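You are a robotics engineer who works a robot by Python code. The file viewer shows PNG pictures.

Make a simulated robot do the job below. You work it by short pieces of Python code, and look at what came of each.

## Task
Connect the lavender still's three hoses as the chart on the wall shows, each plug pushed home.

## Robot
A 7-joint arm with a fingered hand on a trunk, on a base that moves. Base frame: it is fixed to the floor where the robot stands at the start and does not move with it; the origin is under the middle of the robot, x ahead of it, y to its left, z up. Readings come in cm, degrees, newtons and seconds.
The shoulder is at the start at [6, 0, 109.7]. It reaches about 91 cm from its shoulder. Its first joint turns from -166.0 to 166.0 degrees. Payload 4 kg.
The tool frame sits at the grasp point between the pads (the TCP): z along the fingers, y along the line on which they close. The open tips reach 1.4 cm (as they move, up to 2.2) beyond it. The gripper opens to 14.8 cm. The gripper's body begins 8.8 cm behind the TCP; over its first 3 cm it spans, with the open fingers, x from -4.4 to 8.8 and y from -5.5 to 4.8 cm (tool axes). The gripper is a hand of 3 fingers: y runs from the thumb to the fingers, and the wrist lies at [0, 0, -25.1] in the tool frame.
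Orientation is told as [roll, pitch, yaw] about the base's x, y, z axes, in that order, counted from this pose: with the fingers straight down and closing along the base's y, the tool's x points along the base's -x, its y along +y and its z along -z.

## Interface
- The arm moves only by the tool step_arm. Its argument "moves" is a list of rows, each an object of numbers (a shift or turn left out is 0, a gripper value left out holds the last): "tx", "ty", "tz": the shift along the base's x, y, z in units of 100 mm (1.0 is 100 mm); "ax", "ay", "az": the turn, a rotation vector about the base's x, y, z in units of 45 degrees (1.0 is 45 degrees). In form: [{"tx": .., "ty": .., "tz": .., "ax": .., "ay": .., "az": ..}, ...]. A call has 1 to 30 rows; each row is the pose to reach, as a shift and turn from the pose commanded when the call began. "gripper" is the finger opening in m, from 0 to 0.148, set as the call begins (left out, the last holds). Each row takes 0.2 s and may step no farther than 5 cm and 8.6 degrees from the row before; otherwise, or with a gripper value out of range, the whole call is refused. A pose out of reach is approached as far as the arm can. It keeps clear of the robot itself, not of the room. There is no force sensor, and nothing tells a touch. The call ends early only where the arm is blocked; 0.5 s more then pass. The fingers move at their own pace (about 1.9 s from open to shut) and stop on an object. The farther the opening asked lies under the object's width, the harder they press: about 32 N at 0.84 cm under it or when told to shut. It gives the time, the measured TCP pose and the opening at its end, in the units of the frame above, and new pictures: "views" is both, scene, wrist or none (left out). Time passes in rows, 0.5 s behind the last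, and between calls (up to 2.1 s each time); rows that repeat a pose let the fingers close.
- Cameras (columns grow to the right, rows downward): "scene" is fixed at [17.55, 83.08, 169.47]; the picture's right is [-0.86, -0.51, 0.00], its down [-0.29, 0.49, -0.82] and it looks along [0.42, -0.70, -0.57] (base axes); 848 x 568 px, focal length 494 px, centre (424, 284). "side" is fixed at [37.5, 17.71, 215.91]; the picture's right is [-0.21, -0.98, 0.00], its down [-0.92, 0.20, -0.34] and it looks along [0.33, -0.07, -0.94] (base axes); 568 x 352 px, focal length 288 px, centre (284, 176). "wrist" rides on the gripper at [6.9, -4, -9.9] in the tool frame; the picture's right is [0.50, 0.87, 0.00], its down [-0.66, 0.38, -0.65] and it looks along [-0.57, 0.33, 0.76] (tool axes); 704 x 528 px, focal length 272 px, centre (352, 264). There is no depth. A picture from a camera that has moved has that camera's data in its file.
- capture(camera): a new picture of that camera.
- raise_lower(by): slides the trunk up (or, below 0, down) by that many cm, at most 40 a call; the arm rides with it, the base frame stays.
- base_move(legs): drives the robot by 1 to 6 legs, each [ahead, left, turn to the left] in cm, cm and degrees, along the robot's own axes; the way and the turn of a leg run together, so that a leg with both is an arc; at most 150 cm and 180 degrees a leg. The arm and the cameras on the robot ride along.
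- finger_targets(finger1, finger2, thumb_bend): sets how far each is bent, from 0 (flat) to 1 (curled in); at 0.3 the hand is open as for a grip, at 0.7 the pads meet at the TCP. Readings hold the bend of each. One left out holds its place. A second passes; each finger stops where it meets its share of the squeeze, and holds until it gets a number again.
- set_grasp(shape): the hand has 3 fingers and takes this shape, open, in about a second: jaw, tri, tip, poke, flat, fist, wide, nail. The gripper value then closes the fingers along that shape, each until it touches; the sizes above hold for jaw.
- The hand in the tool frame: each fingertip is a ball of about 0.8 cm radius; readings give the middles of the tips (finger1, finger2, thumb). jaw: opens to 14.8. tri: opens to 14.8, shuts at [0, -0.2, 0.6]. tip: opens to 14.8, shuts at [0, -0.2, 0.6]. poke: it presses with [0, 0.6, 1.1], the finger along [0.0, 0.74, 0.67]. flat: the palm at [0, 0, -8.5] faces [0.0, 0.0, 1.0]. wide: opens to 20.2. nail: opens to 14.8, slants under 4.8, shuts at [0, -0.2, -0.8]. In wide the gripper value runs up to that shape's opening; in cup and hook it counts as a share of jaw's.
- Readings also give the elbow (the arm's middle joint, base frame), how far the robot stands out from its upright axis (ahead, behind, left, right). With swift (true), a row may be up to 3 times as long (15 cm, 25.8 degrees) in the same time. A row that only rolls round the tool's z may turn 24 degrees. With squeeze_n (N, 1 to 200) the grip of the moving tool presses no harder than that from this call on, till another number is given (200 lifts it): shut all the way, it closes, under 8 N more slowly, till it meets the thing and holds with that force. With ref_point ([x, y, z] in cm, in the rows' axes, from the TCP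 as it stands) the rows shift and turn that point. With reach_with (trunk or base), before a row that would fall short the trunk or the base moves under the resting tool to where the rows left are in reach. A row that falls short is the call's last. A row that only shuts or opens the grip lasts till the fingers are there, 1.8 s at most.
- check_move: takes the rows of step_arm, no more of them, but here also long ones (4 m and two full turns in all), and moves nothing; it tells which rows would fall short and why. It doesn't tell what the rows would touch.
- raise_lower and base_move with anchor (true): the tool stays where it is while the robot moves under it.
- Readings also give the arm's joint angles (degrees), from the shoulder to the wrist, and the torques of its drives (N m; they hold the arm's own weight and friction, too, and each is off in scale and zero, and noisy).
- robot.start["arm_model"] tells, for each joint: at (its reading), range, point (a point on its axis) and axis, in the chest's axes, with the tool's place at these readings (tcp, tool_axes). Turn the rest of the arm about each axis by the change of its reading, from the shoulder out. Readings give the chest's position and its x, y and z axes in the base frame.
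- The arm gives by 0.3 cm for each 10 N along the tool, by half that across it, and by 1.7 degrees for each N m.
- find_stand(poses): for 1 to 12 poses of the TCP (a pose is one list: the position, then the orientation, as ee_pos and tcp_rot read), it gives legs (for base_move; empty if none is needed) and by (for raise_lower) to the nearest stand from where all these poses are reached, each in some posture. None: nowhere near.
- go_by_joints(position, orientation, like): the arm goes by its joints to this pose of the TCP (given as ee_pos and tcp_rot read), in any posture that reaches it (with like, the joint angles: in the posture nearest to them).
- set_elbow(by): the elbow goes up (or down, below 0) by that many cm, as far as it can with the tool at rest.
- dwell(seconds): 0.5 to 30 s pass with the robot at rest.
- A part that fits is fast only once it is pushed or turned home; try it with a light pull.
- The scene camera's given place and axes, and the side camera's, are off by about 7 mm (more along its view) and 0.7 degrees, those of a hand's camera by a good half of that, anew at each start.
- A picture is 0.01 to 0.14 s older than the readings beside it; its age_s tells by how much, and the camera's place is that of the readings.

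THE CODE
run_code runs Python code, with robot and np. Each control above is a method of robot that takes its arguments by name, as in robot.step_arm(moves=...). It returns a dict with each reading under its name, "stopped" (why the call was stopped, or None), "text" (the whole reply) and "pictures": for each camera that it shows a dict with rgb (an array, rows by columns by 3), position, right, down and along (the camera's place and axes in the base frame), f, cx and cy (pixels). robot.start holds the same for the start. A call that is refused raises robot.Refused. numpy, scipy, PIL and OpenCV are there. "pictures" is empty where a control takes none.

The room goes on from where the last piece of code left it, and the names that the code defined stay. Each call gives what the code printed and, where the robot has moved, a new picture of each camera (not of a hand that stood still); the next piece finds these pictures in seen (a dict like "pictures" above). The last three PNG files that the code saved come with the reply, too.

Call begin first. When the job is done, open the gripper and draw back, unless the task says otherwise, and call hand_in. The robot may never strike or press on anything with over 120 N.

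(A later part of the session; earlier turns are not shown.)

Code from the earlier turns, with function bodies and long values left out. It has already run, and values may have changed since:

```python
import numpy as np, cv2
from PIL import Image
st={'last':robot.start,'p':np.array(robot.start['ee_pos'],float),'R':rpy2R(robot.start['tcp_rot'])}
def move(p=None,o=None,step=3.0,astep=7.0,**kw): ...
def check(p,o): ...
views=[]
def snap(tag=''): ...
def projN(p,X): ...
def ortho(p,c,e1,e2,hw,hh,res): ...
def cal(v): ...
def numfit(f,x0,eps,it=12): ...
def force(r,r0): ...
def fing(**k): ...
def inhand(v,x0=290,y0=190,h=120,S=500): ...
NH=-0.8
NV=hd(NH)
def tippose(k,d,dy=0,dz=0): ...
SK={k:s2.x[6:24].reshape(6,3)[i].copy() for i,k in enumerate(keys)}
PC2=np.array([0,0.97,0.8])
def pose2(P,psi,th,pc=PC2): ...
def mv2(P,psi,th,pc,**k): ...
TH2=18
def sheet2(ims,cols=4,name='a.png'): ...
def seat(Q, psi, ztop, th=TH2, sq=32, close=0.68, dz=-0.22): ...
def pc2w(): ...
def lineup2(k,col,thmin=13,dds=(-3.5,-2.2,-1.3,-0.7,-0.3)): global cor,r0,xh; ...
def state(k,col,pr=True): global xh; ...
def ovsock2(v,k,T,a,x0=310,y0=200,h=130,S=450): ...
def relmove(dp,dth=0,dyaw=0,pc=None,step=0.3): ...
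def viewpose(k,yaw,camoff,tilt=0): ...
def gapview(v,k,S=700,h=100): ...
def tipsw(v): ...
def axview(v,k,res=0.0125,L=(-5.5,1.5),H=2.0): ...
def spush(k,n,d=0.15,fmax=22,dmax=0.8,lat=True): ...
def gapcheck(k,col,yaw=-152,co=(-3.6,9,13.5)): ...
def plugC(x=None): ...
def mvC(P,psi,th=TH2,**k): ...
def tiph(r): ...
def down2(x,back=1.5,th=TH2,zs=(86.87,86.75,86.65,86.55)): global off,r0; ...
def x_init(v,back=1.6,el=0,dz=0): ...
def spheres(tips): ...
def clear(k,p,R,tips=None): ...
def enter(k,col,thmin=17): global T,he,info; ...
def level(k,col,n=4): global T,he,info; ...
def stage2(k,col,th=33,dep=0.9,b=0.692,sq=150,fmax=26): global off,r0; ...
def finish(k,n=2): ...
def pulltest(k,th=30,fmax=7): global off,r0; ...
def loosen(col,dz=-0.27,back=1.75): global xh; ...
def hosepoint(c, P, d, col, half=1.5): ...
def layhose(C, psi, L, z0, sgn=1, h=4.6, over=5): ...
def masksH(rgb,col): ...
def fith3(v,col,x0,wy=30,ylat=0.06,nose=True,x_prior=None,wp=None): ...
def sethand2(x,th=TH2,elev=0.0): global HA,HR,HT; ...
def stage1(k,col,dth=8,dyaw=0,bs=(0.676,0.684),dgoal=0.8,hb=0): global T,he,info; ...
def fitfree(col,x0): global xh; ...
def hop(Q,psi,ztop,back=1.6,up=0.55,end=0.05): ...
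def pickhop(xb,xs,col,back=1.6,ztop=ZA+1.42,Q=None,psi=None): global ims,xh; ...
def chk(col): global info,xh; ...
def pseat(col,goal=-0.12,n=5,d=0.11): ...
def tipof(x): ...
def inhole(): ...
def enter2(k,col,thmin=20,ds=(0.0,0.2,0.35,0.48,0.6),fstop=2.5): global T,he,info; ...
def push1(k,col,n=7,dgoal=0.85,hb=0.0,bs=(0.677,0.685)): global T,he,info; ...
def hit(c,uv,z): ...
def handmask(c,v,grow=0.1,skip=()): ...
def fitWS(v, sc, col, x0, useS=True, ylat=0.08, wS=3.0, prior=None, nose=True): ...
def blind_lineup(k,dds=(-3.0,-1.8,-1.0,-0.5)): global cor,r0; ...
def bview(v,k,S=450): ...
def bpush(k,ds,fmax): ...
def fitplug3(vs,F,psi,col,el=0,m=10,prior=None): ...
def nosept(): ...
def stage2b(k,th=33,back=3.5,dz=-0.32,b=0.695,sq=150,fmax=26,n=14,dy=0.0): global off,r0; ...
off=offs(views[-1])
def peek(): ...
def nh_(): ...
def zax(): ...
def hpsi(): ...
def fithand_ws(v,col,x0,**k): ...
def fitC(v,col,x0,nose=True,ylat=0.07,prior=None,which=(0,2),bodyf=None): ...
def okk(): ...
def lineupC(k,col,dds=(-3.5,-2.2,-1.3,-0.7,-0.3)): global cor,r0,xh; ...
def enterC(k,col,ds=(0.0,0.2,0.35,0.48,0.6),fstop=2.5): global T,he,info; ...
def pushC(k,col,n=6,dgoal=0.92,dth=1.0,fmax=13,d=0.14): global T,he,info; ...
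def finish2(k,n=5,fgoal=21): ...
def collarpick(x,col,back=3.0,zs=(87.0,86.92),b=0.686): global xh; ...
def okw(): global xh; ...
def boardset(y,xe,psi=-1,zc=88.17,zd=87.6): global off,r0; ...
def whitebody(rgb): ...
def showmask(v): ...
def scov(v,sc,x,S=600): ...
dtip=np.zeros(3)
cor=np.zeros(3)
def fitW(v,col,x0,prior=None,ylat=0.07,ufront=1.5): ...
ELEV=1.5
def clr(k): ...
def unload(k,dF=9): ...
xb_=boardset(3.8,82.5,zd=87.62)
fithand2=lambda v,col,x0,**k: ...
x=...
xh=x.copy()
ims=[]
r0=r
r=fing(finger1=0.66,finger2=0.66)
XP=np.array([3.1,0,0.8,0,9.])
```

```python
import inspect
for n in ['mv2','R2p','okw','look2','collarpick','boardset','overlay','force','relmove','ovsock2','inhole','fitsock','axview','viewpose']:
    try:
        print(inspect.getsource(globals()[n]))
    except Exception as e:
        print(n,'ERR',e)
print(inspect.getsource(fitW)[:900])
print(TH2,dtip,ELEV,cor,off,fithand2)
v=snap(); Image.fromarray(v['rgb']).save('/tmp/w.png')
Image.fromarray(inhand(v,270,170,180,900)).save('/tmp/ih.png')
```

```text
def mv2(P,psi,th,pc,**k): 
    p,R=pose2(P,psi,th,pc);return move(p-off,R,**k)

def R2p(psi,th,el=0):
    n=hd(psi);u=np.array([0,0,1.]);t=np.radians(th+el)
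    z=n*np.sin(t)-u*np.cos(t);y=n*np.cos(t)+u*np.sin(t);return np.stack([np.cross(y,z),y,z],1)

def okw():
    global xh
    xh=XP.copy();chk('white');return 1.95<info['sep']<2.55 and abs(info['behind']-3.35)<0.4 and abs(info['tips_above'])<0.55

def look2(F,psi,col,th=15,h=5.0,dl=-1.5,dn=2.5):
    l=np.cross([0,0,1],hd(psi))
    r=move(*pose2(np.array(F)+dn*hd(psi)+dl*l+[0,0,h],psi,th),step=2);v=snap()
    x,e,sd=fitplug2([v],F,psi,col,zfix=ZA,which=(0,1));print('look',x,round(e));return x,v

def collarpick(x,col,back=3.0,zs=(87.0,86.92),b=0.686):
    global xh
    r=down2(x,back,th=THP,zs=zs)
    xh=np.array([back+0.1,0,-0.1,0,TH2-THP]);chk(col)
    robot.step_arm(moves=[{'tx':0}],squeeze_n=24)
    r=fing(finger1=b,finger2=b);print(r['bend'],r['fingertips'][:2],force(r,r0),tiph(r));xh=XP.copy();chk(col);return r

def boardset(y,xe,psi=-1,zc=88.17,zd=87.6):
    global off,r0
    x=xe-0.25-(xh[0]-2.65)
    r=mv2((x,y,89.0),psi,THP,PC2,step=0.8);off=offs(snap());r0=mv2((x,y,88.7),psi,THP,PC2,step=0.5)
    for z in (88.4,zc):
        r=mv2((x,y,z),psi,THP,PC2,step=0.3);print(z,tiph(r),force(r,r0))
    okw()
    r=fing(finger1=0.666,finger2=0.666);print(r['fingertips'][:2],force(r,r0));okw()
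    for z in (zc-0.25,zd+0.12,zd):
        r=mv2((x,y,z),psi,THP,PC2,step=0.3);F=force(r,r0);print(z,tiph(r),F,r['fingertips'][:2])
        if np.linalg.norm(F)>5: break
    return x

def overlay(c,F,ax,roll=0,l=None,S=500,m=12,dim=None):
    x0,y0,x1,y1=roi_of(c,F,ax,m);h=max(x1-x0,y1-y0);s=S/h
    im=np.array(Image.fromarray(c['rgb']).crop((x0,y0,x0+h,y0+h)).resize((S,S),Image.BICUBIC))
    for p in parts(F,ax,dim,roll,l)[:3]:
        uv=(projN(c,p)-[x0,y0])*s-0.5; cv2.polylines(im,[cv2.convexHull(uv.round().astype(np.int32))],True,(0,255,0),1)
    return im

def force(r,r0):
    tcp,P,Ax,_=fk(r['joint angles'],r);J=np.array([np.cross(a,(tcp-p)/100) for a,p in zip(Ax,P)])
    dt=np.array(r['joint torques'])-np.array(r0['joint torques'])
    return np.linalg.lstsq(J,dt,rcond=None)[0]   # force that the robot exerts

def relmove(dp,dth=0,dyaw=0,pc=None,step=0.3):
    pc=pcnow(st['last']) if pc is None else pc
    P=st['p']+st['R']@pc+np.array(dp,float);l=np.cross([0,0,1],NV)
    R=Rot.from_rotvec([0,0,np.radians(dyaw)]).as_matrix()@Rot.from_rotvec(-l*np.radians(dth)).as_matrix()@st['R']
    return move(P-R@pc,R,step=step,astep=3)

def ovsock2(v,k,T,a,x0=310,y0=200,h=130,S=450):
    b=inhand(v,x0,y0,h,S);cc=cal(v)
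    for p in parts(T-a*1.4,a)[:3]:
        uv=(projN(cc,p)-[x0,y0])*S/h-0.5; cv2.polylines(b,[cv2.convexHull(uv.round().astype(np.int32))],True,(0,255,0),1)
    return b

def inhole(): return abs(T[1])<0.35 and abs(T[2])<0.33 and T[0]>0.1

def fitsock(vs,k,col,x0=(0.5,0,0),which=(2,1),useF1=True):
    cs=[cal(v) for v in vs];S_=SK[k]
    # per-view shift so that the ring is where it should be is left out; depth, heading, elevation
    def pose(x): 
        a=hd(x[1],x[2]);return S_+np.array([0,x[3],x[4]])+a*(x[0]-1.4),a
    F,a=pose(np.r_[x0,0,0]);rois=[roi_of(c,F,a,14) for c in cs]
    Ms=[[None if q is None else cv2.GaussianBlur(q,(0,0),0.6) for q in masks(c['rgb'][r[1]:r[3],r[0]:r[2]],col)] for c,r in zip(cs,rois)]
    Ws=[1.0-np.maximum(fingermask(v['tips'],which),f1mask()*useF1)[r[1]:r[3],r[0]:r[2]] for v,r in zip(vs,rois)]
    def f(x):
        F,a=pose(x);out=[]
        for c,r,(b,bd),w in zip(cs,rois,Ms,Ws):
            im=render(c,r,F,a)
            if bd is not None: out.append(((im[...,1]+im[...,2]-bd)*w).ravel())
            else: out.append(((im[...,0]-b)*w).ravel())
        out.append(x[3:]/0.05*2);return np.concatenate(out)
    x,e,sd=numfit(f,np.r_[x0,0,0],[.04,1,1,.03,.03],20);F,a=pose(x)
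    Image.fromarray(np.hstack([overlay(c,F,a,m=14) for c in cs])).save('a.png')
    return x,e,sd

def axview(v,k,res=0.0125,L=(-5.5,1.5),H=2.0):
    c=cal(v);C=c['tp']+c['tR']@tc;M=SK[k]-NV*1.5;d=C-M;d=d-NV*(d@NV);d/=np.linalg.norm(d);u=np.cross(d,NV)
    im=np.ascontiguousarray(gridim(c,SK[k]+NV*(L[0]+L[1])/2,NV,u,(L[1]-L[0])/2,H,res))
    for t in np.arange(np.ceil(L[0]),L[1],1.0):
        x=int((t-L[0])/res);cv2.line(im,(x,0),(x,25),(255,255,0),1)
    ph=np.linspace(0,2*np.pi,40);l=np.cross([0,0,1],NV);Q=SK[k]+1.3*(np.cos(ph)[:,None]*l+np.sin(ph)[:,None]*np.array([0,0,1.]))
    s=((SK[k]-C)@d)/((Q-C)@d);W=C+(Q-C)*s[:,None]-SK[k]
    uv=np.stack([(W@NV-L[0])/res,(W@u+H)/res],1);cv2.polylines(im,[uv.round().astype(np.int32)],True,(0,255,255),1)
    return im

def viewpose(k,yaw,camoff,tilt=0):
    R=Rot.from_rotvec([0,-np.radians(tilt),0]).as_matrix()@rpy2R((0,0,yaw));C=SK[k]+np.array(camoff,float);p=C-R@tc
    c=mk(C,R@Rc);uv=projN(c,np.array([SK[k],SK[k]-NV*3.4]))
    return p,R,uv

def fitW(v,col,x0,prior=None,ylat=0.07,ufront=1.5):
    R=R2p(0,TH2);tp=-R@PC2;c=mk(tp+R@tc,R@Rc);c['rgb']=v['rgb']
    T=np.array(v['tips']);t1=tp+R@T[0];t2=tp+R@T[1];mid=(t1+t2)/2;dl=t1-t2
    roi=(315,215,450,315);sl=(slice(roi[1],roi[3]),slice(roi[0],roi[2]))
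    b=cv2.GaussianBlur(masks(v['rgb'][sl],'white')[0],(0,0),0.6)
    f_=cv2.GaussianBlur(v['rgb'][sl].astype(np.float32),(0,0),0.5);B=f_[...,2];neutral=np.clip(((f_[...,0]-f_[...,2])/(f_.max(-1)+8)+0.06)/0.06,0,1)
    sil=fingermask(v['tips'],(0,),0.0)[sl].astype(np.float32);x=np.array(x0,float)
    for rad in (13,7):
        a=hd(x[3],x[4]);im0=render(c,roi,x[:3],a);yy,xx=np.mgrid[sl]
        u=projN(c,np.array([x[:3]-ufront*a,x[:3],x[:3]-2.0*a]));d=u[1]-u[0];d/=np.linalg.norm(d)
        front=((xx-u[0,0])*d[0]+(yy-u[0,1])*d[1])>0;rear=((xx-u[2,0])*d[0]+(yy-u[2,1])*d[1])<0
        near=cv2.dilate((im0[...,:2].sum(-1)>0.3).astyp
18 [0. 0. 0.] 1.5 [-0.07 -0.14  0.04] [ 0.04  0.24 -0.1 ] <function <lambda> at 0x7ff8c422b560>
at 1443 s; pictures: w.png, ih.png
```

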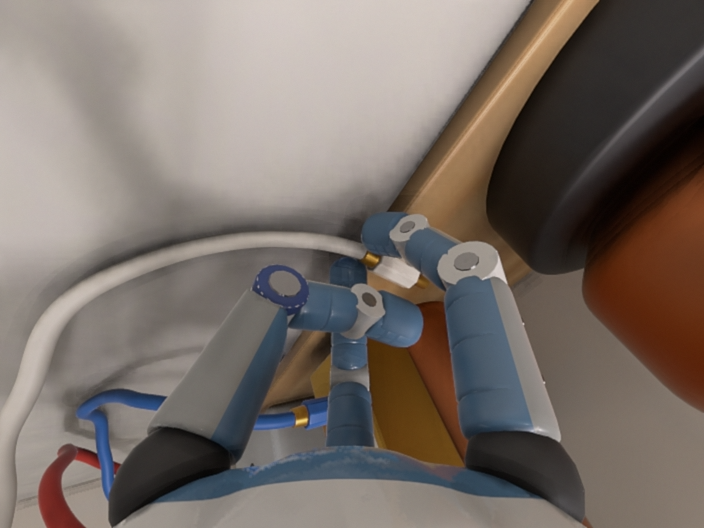

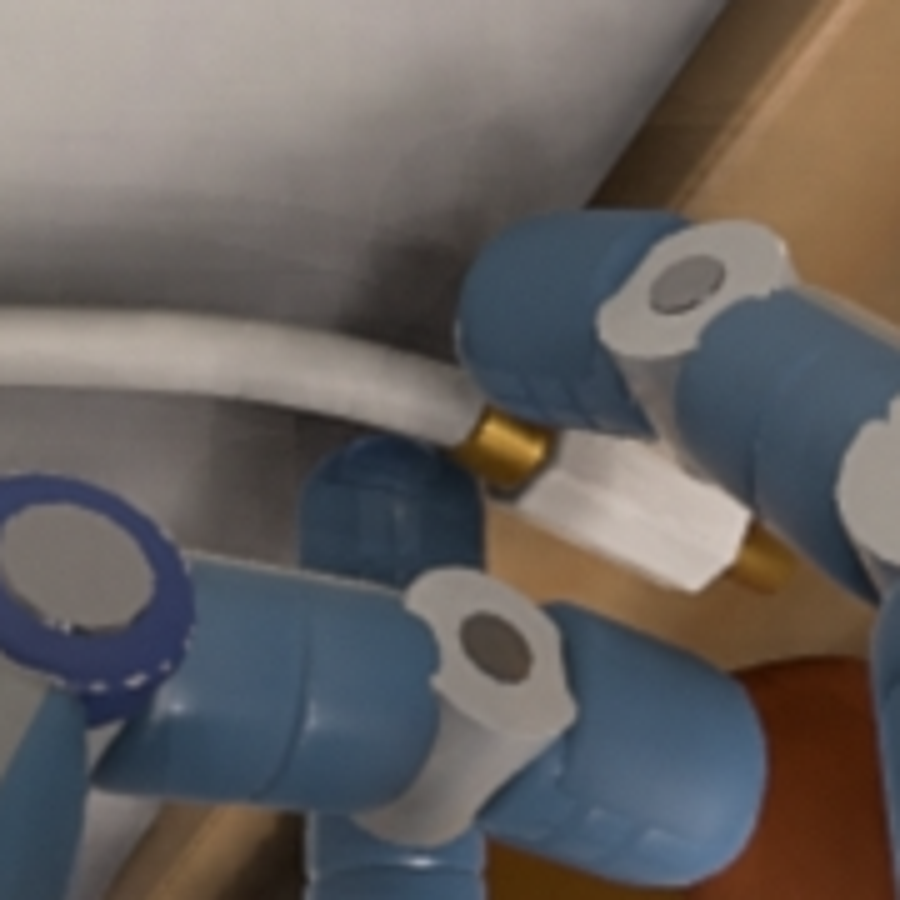

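```python
ims=[]
print(xh)
r0=st['last']
r=mv2((81.3,3.65,87.55),-5,25,PC2,step=0.3,astep=2);print(tiph(r),force(r,r0),r['fingertips'][:2])
XP=np.array([3.1,-0.1,0.8,-3,11.]);okw()
r=mv2((81.42,3.65,87.33),-6.5,27,PC2,step=0.3,astep=2);print(tiph(r),force(r,r0),r['fingertips'][:2])
XP=np.array([3.0,-0.1,0.9,-2,9.]);okw()
Image.fromarray(np.hstack(ims)).save('/tmp/a.png')
```

```text
[ 3.21 -0.33  0.66 -5.44 12.95]
[1.85 1.92] [ 1.04 -0.03 -0.88] [[1.29, 0.8, 0.65], [-1.28, 0.7, 0.53]]
[ 3.05 -0.25  0.86 -4.09 10.58] {'e': 43.4, 'behind': 3.41, 'tips_above': -0.1, 'lat': -0.01, 'yaw': -2.9, 'sep': 2.57, 'sd': [0.7, 0.9], 'fb': (185, 55)}
[1.74 1.81] [-0.84 -0.48  0.55] [[1.29, 0.8, 0.65], [-1.28, 0.7, 0.53]]
[ 2.91 -0.1   0.97 -1.62  7.81] {'e': 24.0, 'behind': 3.27, 'tips_above': -0.39, 'lat': -0.01, 'yaw': -2.9, 'sep': 2.57, 'sd': [0.8, 0.8], 'fb': (171, 51)}
at 1444 s; pictures: scene, wrist, side, a.png
```

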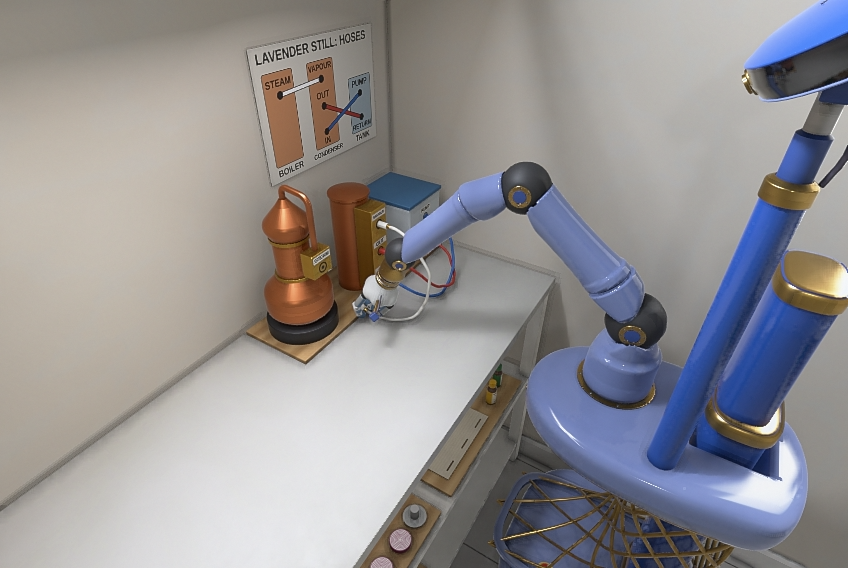

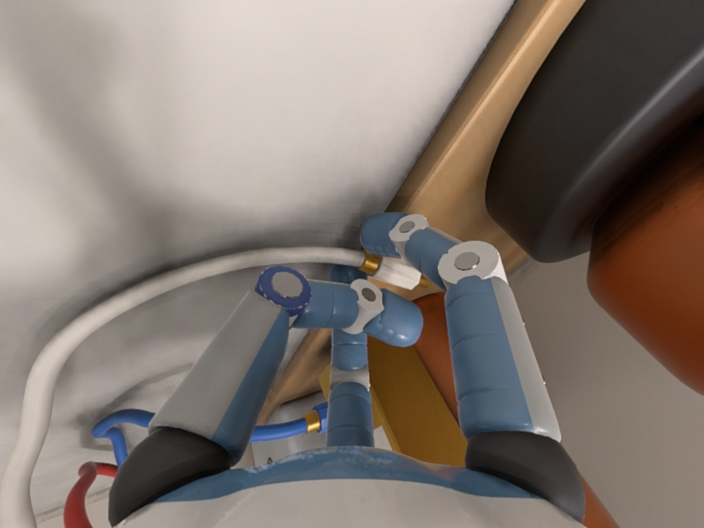

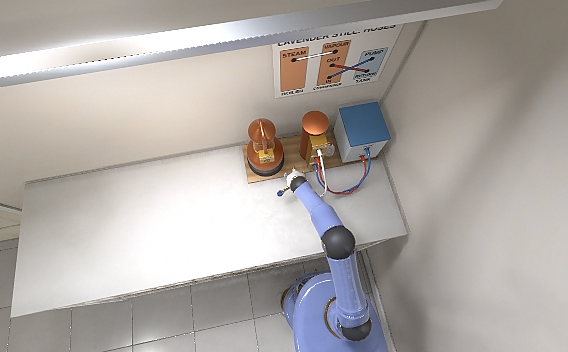

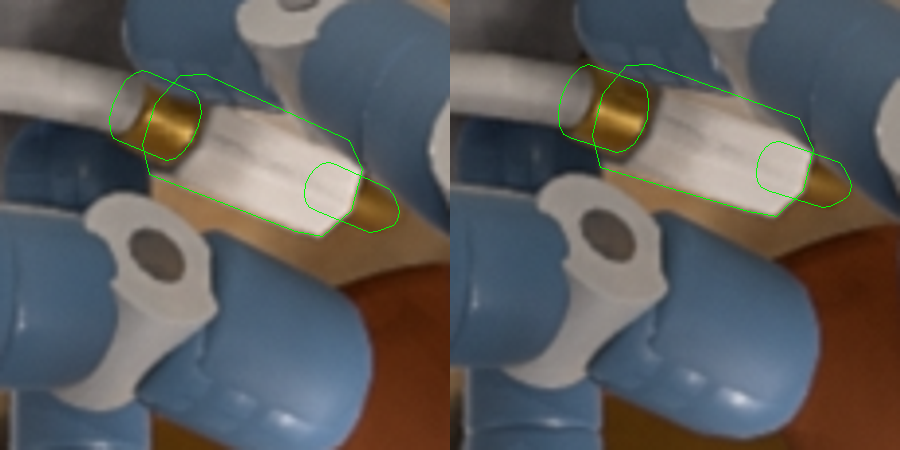

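```python
ims=[]
r=mv2((81.40,3.65,87.44),-6.5,27,PC2,step=0.3,astep=2);print(tiph(r),force(r,r0),r['fingertips'][:2])
XP=np.array([2.95,-0.1,0.87,-2,8.]);okw()
robot.step_arm(moves=[{'tx':0}],squeeze_n=24)
r=fing(finger1=0.686,finger2=0.686);print(r['bend'],r['fingertips'][:2],force(r,r0),tiph(r));okw()
Image.fromarray(np.hstack(ims)).save('/tmp/a.png')
```

```text
[1.78 1.85] [ 1.85 -0.21 -1.85] [[1.29, 0.8, 0.65], [-1.28, 0.7, 0.53]]
[ 2.89 -0.08  0.88 -1.34  7.89] {'e': 32.2, 'behind': 3.24, 'tips_above': -0.31, 'lat': -0.01, 'yaw': -2.9, 'sep': 2.57, 'sd': [0.7, 0.9], 'fb': (168, 51)}
[0.67, 0.68, 0.97] [[1.11, 0.51, 0.56], [-1.12, 0.5, 0.57]] [ 1.13 -0.48 -1.14] [1.7  1.69]
[ 2.76 -0.05  0.91 -0.68 11.46] {'e': 32.4, 'behind': 3.38, 'tips_above': -0.16, 'lat': -0.0, 'yaw': -0.2, 'sep': 2.23, 'sd': [1.0, 1.1], 'fb': (179, 67)}
at 1447 s; pictures: scene, wrist, side, a.png
```

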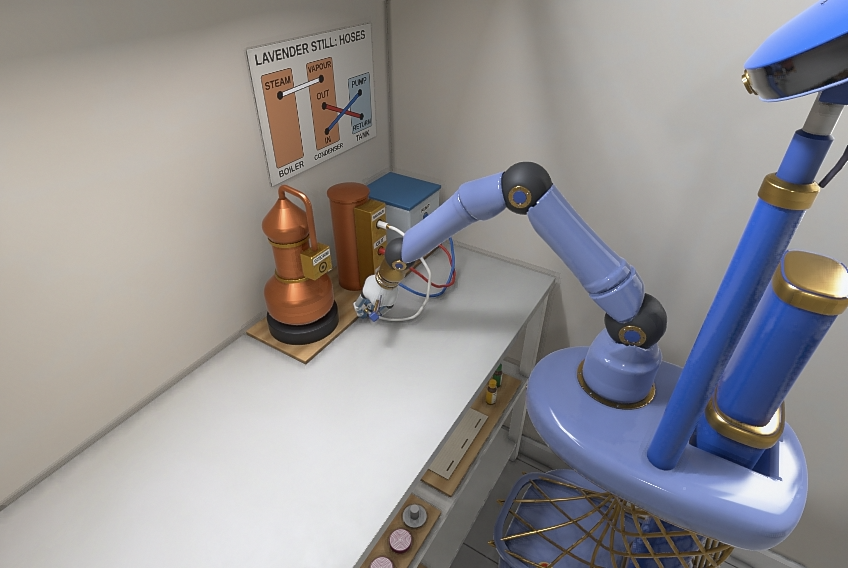

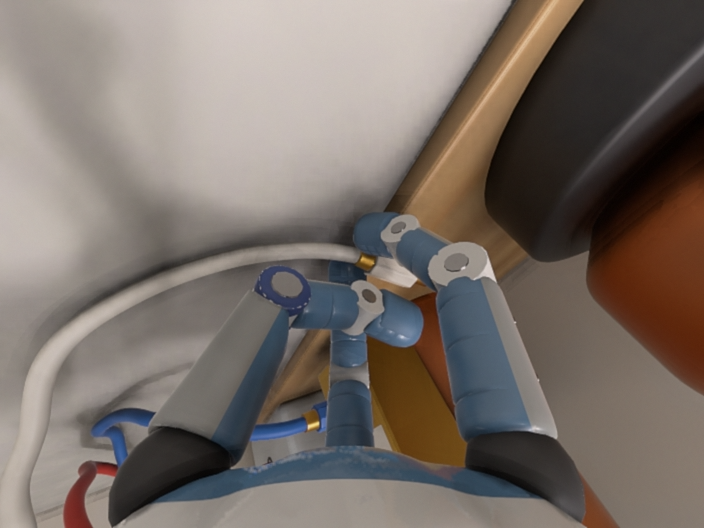

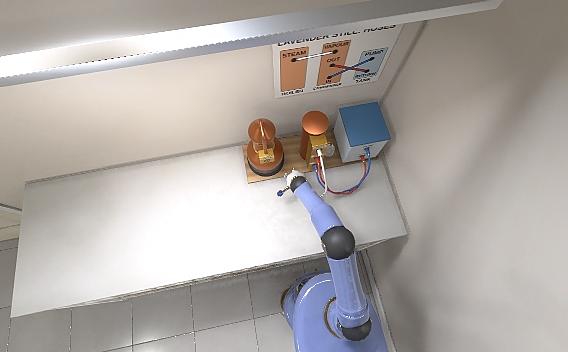

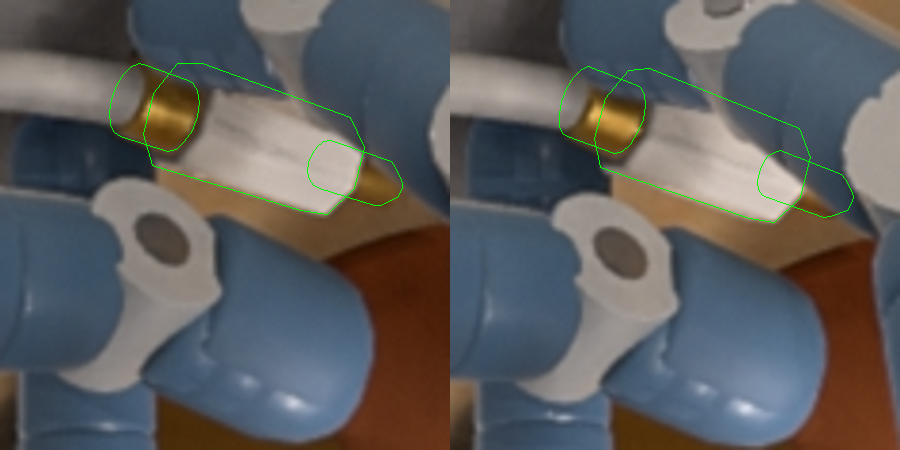

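```python
ims=[]
XP=xh.copy()
r=mv2((81.3,3.65,88.1),-6.5,27,PC2,step=0.3,astep=2);print(tiph(r),force(r,r0),r['fingertips'][:2]);print(okw())
r=mv2((79.8,4.2,89.5),-5,22,PC2,step=0.5,astep=2);print(tiph(r),force(r,r0),r['fingertips'][:2]);print(okw())
Image.fromarray(np.hstack(ims)).save('/tmp/a.png')
```

```text
[2.4  2.39] [ 1.65 -0.39 -1.18] [[1.11, 0.51, 0.56], [-1.12, 0.5, 0.57]]
[ 2.74 -0.05  0.96 -0.77 11.74] {'e': 33.6, 'behind': 3.36, 'tips_above': -0.2, 'lat': -0.0, 'yaw': -0.2, 'sep': 2.23, 'sd': [0.9, 1.0], 'fb': (183, 51)}
True
[4.02 4.01] [ 2.63  0.01 -2.07] [[1.11, 0.51, 0.56], [-1.12, 0.5, 0.57]]
[ 2.75 -0.07  0.98 -1.05 12.38] {'e': 26.5, 'behind': 3.38, 'tips_above': -0.18, 'lat': -0.0, 'yaw': -0.2, 'sep': 2.23, 'sd': [1.0, 1.1], 'fb': (188, 50)}
True
at 1449 s; pictures: scene, wrist, side, a.png
```

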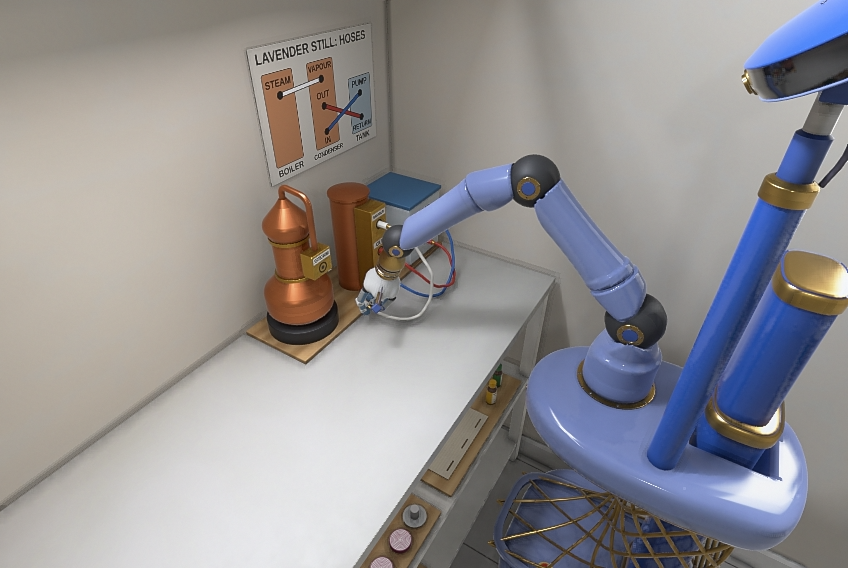

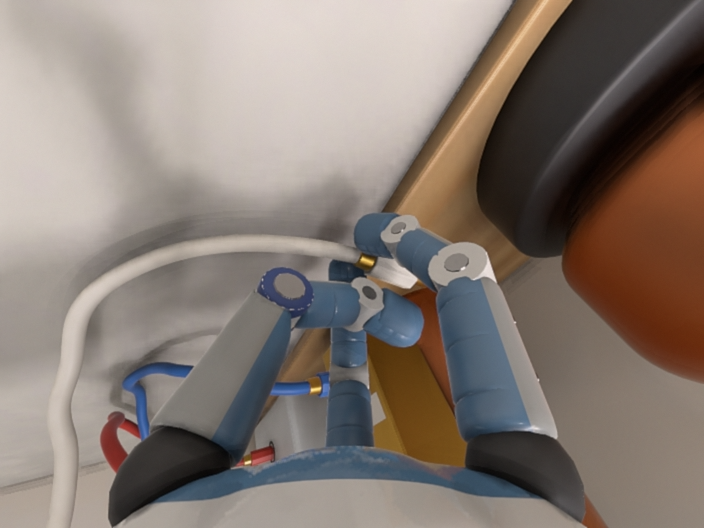

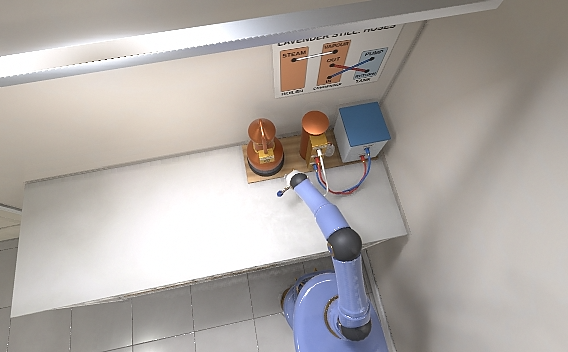

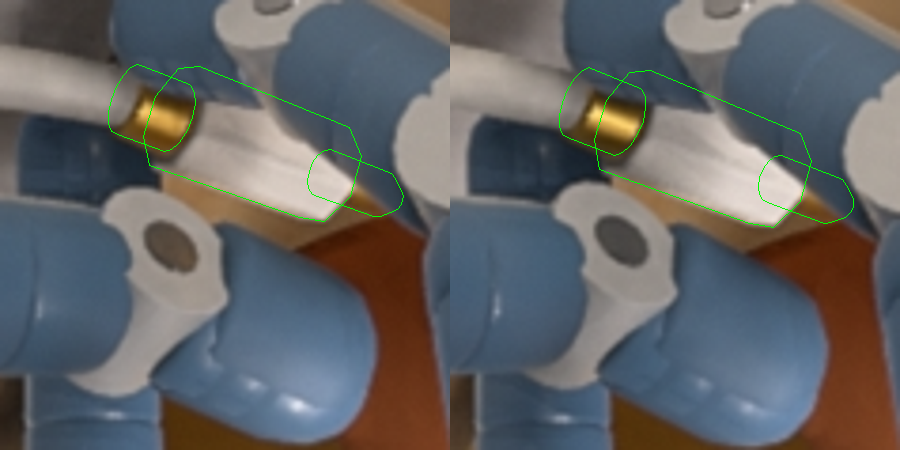

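```python
ims=[]
XP=xh.copy()
for P,psi,th in [((76.5,6.0,93.5),-3,16),((74.5,9.5,99),-1,11),((73.5,13,104),0,7)]:
    r=mv2(P,psi,th,PC2,step=1.0,astep=2);print(P,r['stopped'],r['fingertips'][:2]);ok=okw();XP=xh.copy()
    if not ok: print('not ok');break
Image.fromarray(np.hstack(ims)).save('/tmp/a.png')
```

```text
(76.5, 6.0, 93.5) None [[1.11, 0.51, 0.56], [-1.12, 0.5, 0.57]]
[ 2.73 -0.07  1.05 -1.05 13.51] {'e': 28.2, 'behind': 3.38, 'tips_above': -0.18, 'lat': -0.0, 'yaw': -0.2, 'sep': 2.23, 'sd': [0.9, 1.1], 'fb': (175, 24)}
(74.5, 9.5, 99) None [[1.11, 0.51, 0.56], [-1.12, 0.5, 0.57]]
[ 2.72 -0.05  1.09 -0.81 14.19] {'e': 25.7, 'behind': 3.39, 'tips_above': -0.18, 'lat': -0.0, 'yaw': -0.2, 'sep': 2.23, 'sd': [0.9, 1.1], 'fb': (194, 15)}
(73.5, 13, 104) None [[1.11, 0.51, 0.56], [-1.12, 0.5, 0.57]]
[ 2.71 -0.04  1.14 -0.58 15.01] {'e': 33.1, 'behind': 3.39, 'tips_above': -0.18, 'lat': 0.0, 'yaw': -0.2, 'sep': 2.23, 'sd': [1.0, 1.2], 'fb': (195, 18)}
at 1455 s; pictures: scene, wrist, side, a.png
```

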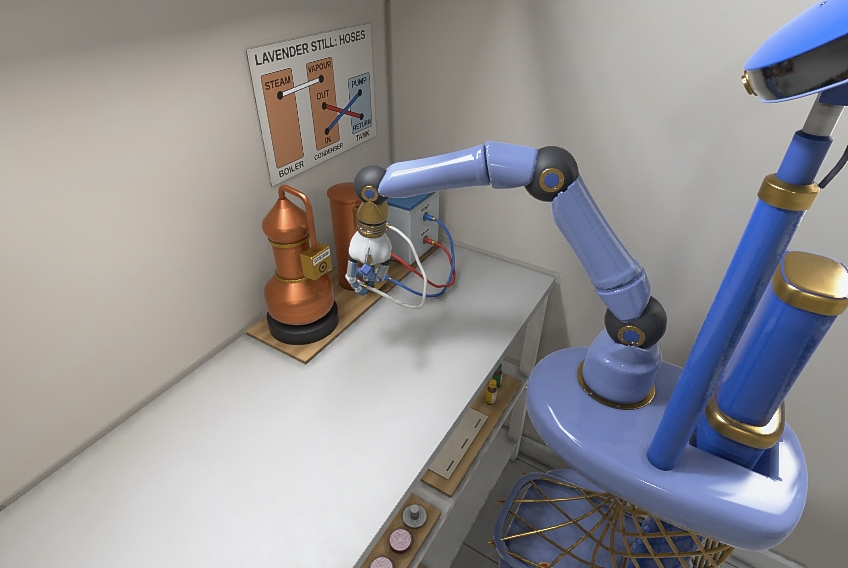

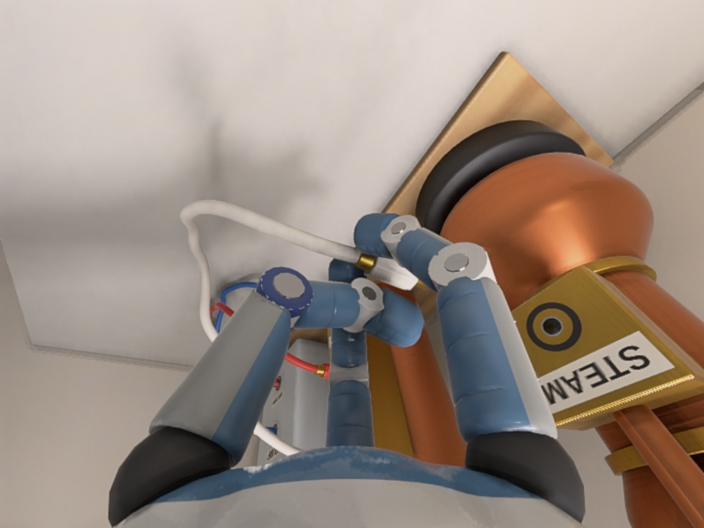

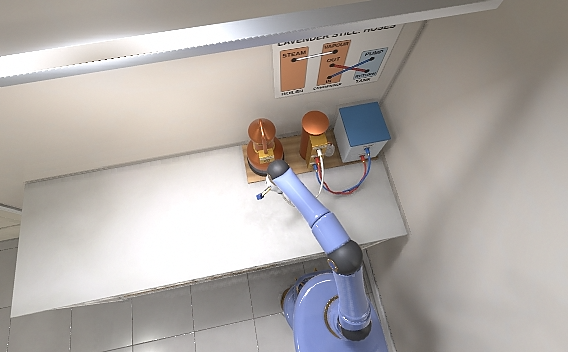

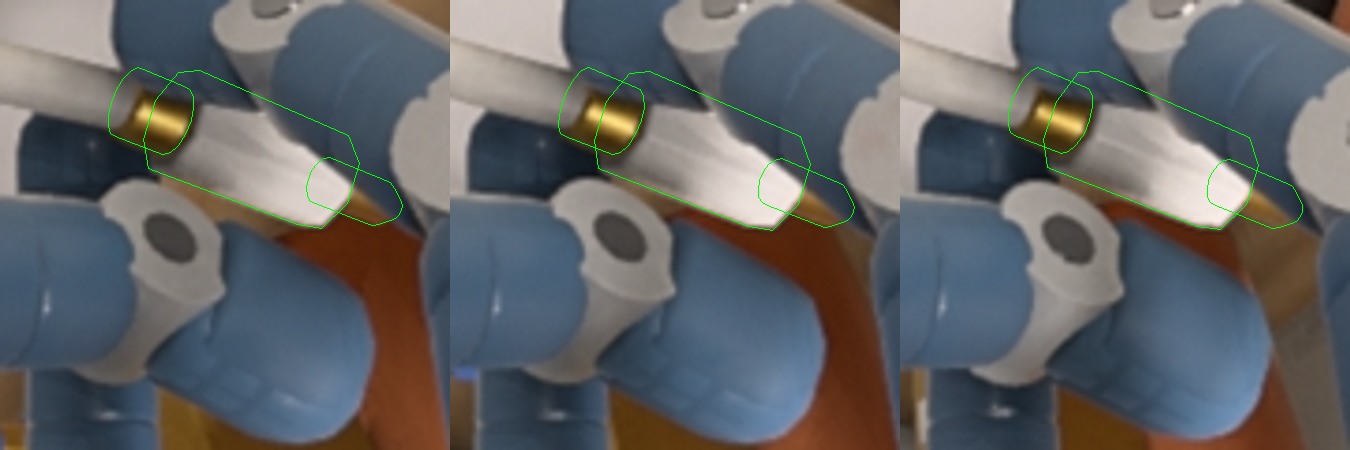

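```python
import dis
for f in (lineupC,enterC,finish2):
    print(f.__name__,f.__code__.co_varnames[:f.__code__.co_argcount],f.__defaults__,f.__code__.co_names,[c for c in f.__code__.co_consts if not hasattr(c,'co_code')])
v=views[-1];c=cal(v);k='STEAM'
ph=np.linspace(0,2*np.pi,40);l=np.cross([0,0,1],NV)
x0,y0,h,S=505,280,100,800
b=inhand(v,x0,y0,h,S)
for rad in (0.45,1.3):
    Q=SK[k]+rad*(np.cos(ph)[:,None]*l+np.sin(ph)[:,None]*np.array([0,0,1.]))
    uv=(projN(c,Q)-[x0,y0])*S/h-0.5;cv2.polylines(b,[uv.round().astype(np.int32)],True,(0,255,255),1)
Image.fromarray(b).save('/tmp/a.png')
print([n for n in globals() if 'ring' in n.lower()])
```

```text
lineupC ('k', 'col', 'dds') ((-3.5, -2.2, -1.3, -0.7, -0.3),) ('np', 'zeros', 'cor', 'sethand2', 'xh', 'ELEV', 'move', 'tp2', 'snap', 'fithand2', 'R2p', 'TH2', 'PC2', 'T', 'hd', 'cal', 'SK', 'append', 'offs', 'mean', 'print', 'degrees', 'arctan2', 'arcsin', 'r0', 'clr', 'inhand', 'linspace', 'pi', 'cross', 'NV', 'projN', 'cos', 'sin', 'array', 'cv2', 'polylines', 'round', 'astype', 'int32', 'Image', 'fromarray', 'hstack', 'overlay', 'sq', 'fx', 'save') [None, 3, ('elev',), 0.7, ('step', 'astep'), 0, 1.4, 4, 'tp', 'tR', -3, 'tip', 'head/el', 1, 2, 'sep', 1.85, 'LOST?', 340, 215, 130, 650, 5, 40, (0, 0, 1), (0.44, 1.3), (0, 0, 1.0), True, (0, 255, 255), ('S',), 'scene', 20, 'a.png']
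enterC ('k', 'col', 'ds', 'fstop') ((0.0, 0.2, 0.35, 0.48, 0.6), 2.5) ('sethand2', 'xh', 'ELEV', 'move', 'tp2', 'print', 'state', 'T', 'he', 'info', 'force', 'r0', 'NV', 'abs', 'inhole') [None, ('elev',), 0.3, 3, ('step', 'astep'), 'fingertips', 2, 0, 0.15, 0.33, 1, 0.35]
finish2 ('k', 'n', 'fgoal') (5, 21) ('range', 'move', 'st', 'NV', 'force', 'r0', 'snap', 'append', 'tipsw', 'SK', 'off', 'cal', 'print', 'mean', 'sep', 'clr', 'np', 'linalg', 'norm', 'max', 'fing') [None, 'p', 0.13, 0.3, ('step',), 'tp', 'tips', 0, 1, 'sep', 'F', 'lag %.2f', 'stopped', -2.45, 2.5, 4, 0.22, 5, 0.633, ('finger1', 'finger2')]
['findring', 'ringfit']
at 1455 s; pictures: a.png
```

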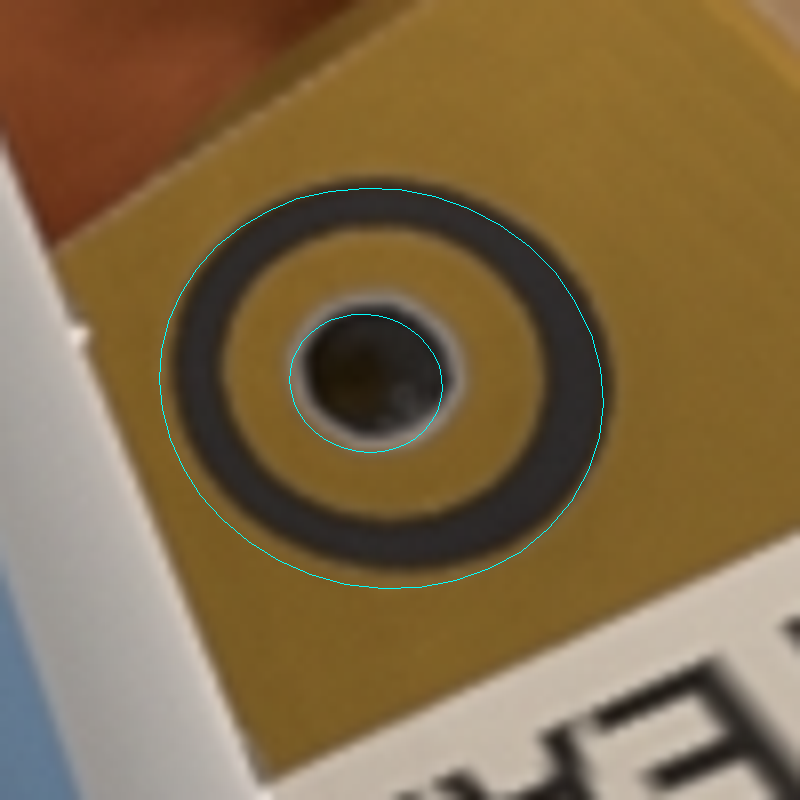

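```python
ELEV=1.5;dtip=np.zeros(3)
sethand2(xh,elev=ELEV)
print(check(*tippose('STEAM',1.0)))
print(check(*pose2(SK['STEAM']-NV*2.5+[0,0,-0.22],NH,33,PC2)))
print(dis.dis(fithand2))
```

```text
every row is in reach
fingertips at the last pose, as now bent (base frame): [[79.4, 16.3, 107.3], [79.4, 14.1, 107.3], [81.2, 15.2, 111.1]]
every row is in reach
fingertips at the last pose, as now bent (base frame): [[80.2, 16.3, 107.3], [80.1, 14.1, 107.3], [79.9, 15.2, 111.6]]
  4           RESUME                   0
              LOAD_GLOBAL              1 (fitW + NULL)
              LOAD_FAST_LOAD_FAST      1 (v, col)
              LOAD_FAST                2 (x0)
              LOAD_CONST               1 (<code object <lambda> at 0x7ff8c44d7030, file "code226", line 4>)
              MAKE_FUNCTION
              LOAD_CONST               2 (('prior',))
              CALL_KW                  4
              RETURN_VALUE

Disassembly of <code object <lambda> at 0x7ff8c44d7030, file "code226", line 4>:
  4           RESUME                   0
              LOAD_FAST                0 (x)
              LOAD_CONST               1 (3)
              BINARY_SUBSCR
              LOAD_GLOBAL              0 (XP)
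              LOAD_CONST               1 (3)
              BINARY_SUBSCR
              BINARY_OP               10 (-)
              LOAD_GLOBAL              2 (HW)
              BINARY_OP               11 (/)
              LOAD_CONST               2 (2)
              BINARY_OP                5 (*)
              BUILD_LIST               1
              RETURN_VALUE
None
at 1455 s; pictures: scene, wrist, side
```

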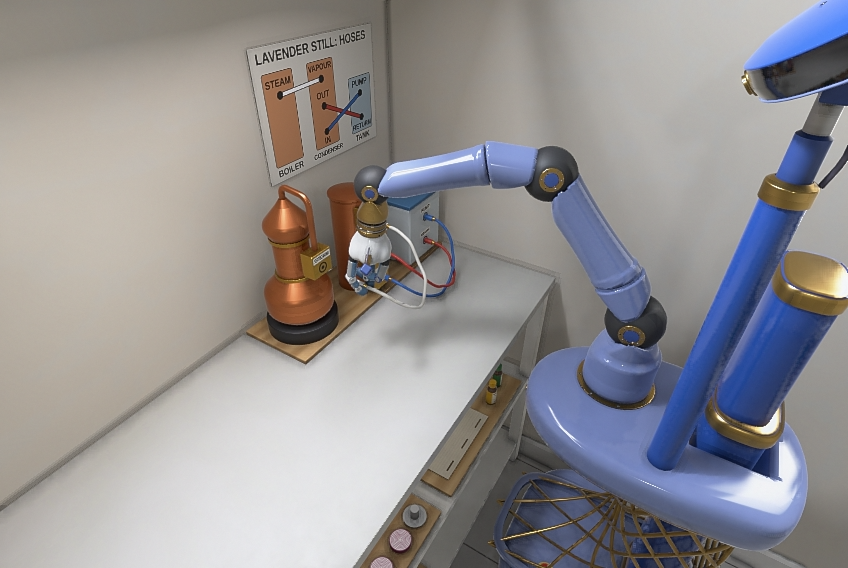

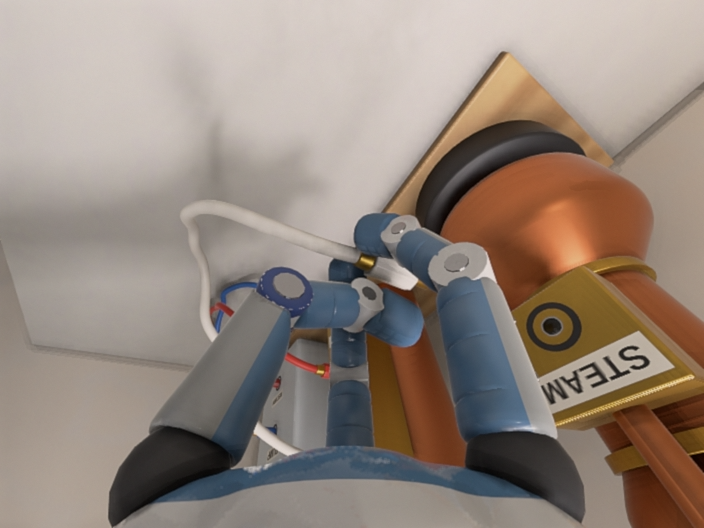

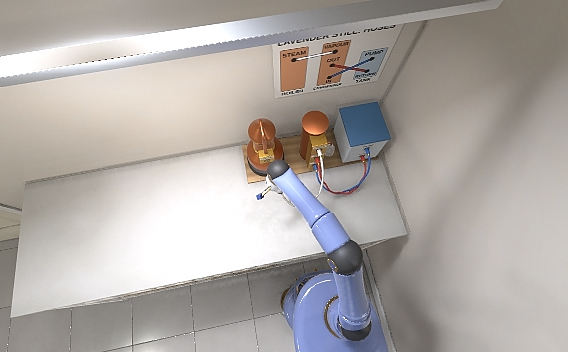

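```python
def ring2(v,k,x0=(0,0)):
    c=cal(v);l=np.cross([0,0,1],NV);res_=0.025;h=1.8
    im=ortho(c,SK[k],l,np.array([0,0,1.]),h,h,res_).astype(np.float32)
    n=im.shape[0];g=(np.arange(n)+0.5)*res_-h;A,B=np.meshgrid((np.arange(im.shape[1])+0.5)*res_-h,g)
    Rr,G,Bl=im[...,0],im[...,1],im[...,2]
    yellow=(Rr>1.8*Bl)&(Rr>70);darkn=(im.max(-1)<70)&(Rr>=Bl-3)
    bad=(~(yellow|darkn))&((Bl>Rr+4)|(Bl>70))
    w=1-cv2.dilate(bad.astype(np.uint8),np.ones((9,9),np.uint8))
    rr=np.hypot(A,B);w=w*(rr>0.72)*(rr<1.6)
    if (w*yellow).sum()<200 or (w*darkn).sum()<200: return None
    hi=np.median(Rr[yellow&(w>0)]);lo=np.median(Rr[darkn&(w>0)]);d=np.clip((hi-Rr)/(hi-lo),0,1)
    def f(x):
        r_=np.hypot(A-x[0],B-x[1]);m=np.clip((r_-0.95)/0.12+.5,0,1)*np.clip((1.28-r_)/0.12+.5,0,1);return ((m-d)*w).ravel()
    x,e,sd=numfit(f,x0,[.02,.02]);return np.round(x,3),round(e/w.sum(),3),round(float(w.sum()*res_**2),1)
print(ring2(views[-1],'STEAM'))
ims=[];n0=len(views)
r=move(*tippose('STEAM',-5.0,0,-0.5),step=1.0,astep=3);okw();XP=xh.copy();print(ring2(views[-1],'STEAM'))
lineupC('STEAM','white')
for v in views[n0:]: print(ring2(v,'STEAM'))
```

```text
(array([ 0.11, -0.02]), np.float64(0.003), 6.2)
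[ 2.73 -0.04  1.13 -0.59 15.11] {'e': 44.9, 'behind': 3.41, 'tips_above': -0.16, 'lat': -0.0, 'yaw': -0.2, 'sep': 2.23, 'sd': [0.9, 1.1], 'fb': (179, 38)}
None
-3.5 tip [-3.35  0.15  0.04] head/el [-0.62  1.63] [ 2.73 -0.04  1.13 -0.57 15.17] {'e': 47.4, 'behind': 3.41, 'tips_above': -0.16, 'lat': -0.0, 'yaw': -0.2, 'sep': 2.23, 'sd': [0.9, 1.1], 'fb': (161, 41)}
-2.2 tip [-2.21  0.07 -0.05] head/el [-0.64  1.68] [ 2.73 -0.04  1.13 -0.57 15.17] {'e': 49.9, 'behind': 3.41, 'tips_above': -0.16, 'lat': -0.0, 'yaw': -0.2, 'sep': 2.23, 'sd': [0.9, 1.1], 'fb': (156, 45)}
-1.3 tip [-1.43  0.02 -0.02] head/el [-0.69  1.78] [ 2.73 -0.05  1.14 -0.64 15.3 ] {'e': 42.2, 'behind': 3.41, 'tips_above': -0.16, 'lat': -0.0, 'yaw': -0.2, 'sep': 2.23, 'sd': [1.0, 1.1], 'fb': (163, 47)}
-0.7 tip [-0.81  0.11 -0.03] head/el [-0.36  1.4 ] [ 2.72 -0.03  1.14 -0.37 15.57] {'e': 50.0, 'behind': 3.41, 'tips_above': -0.15, 'lat': -0.0, 'yaw': -0.2, 'sep': 2.23, 'sd': [1.0, 1.1], 'fb': (142, 41)}
-0.3 tip [-0.31 -0.07  0.06] head/el [-0.87  1.39] [ 2.72 -0.03  1.14 -0.37 15.57] {'e': 52.2, 'behind': 3.41, 'tips_above': -0.15, 'lat': -0.0, 'yaw': -0.2, 'sep': 2.23, 'sd': [1.0, 1.1], 'fb': (152, 45)}
[(12, 2.19, -0.0), (13, 2.45, 0.0), (8, 2.79, -3.5), (2, 2.83, 3.4)]
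None
None
None
None
(array([0.16, 0.09]), np.float64(0.005), 1.8)
(array([0.16, 0.18]), np.float64(0.029), 1.9)
at 1461 s; pictures: scene, wrist, side, a.png
```

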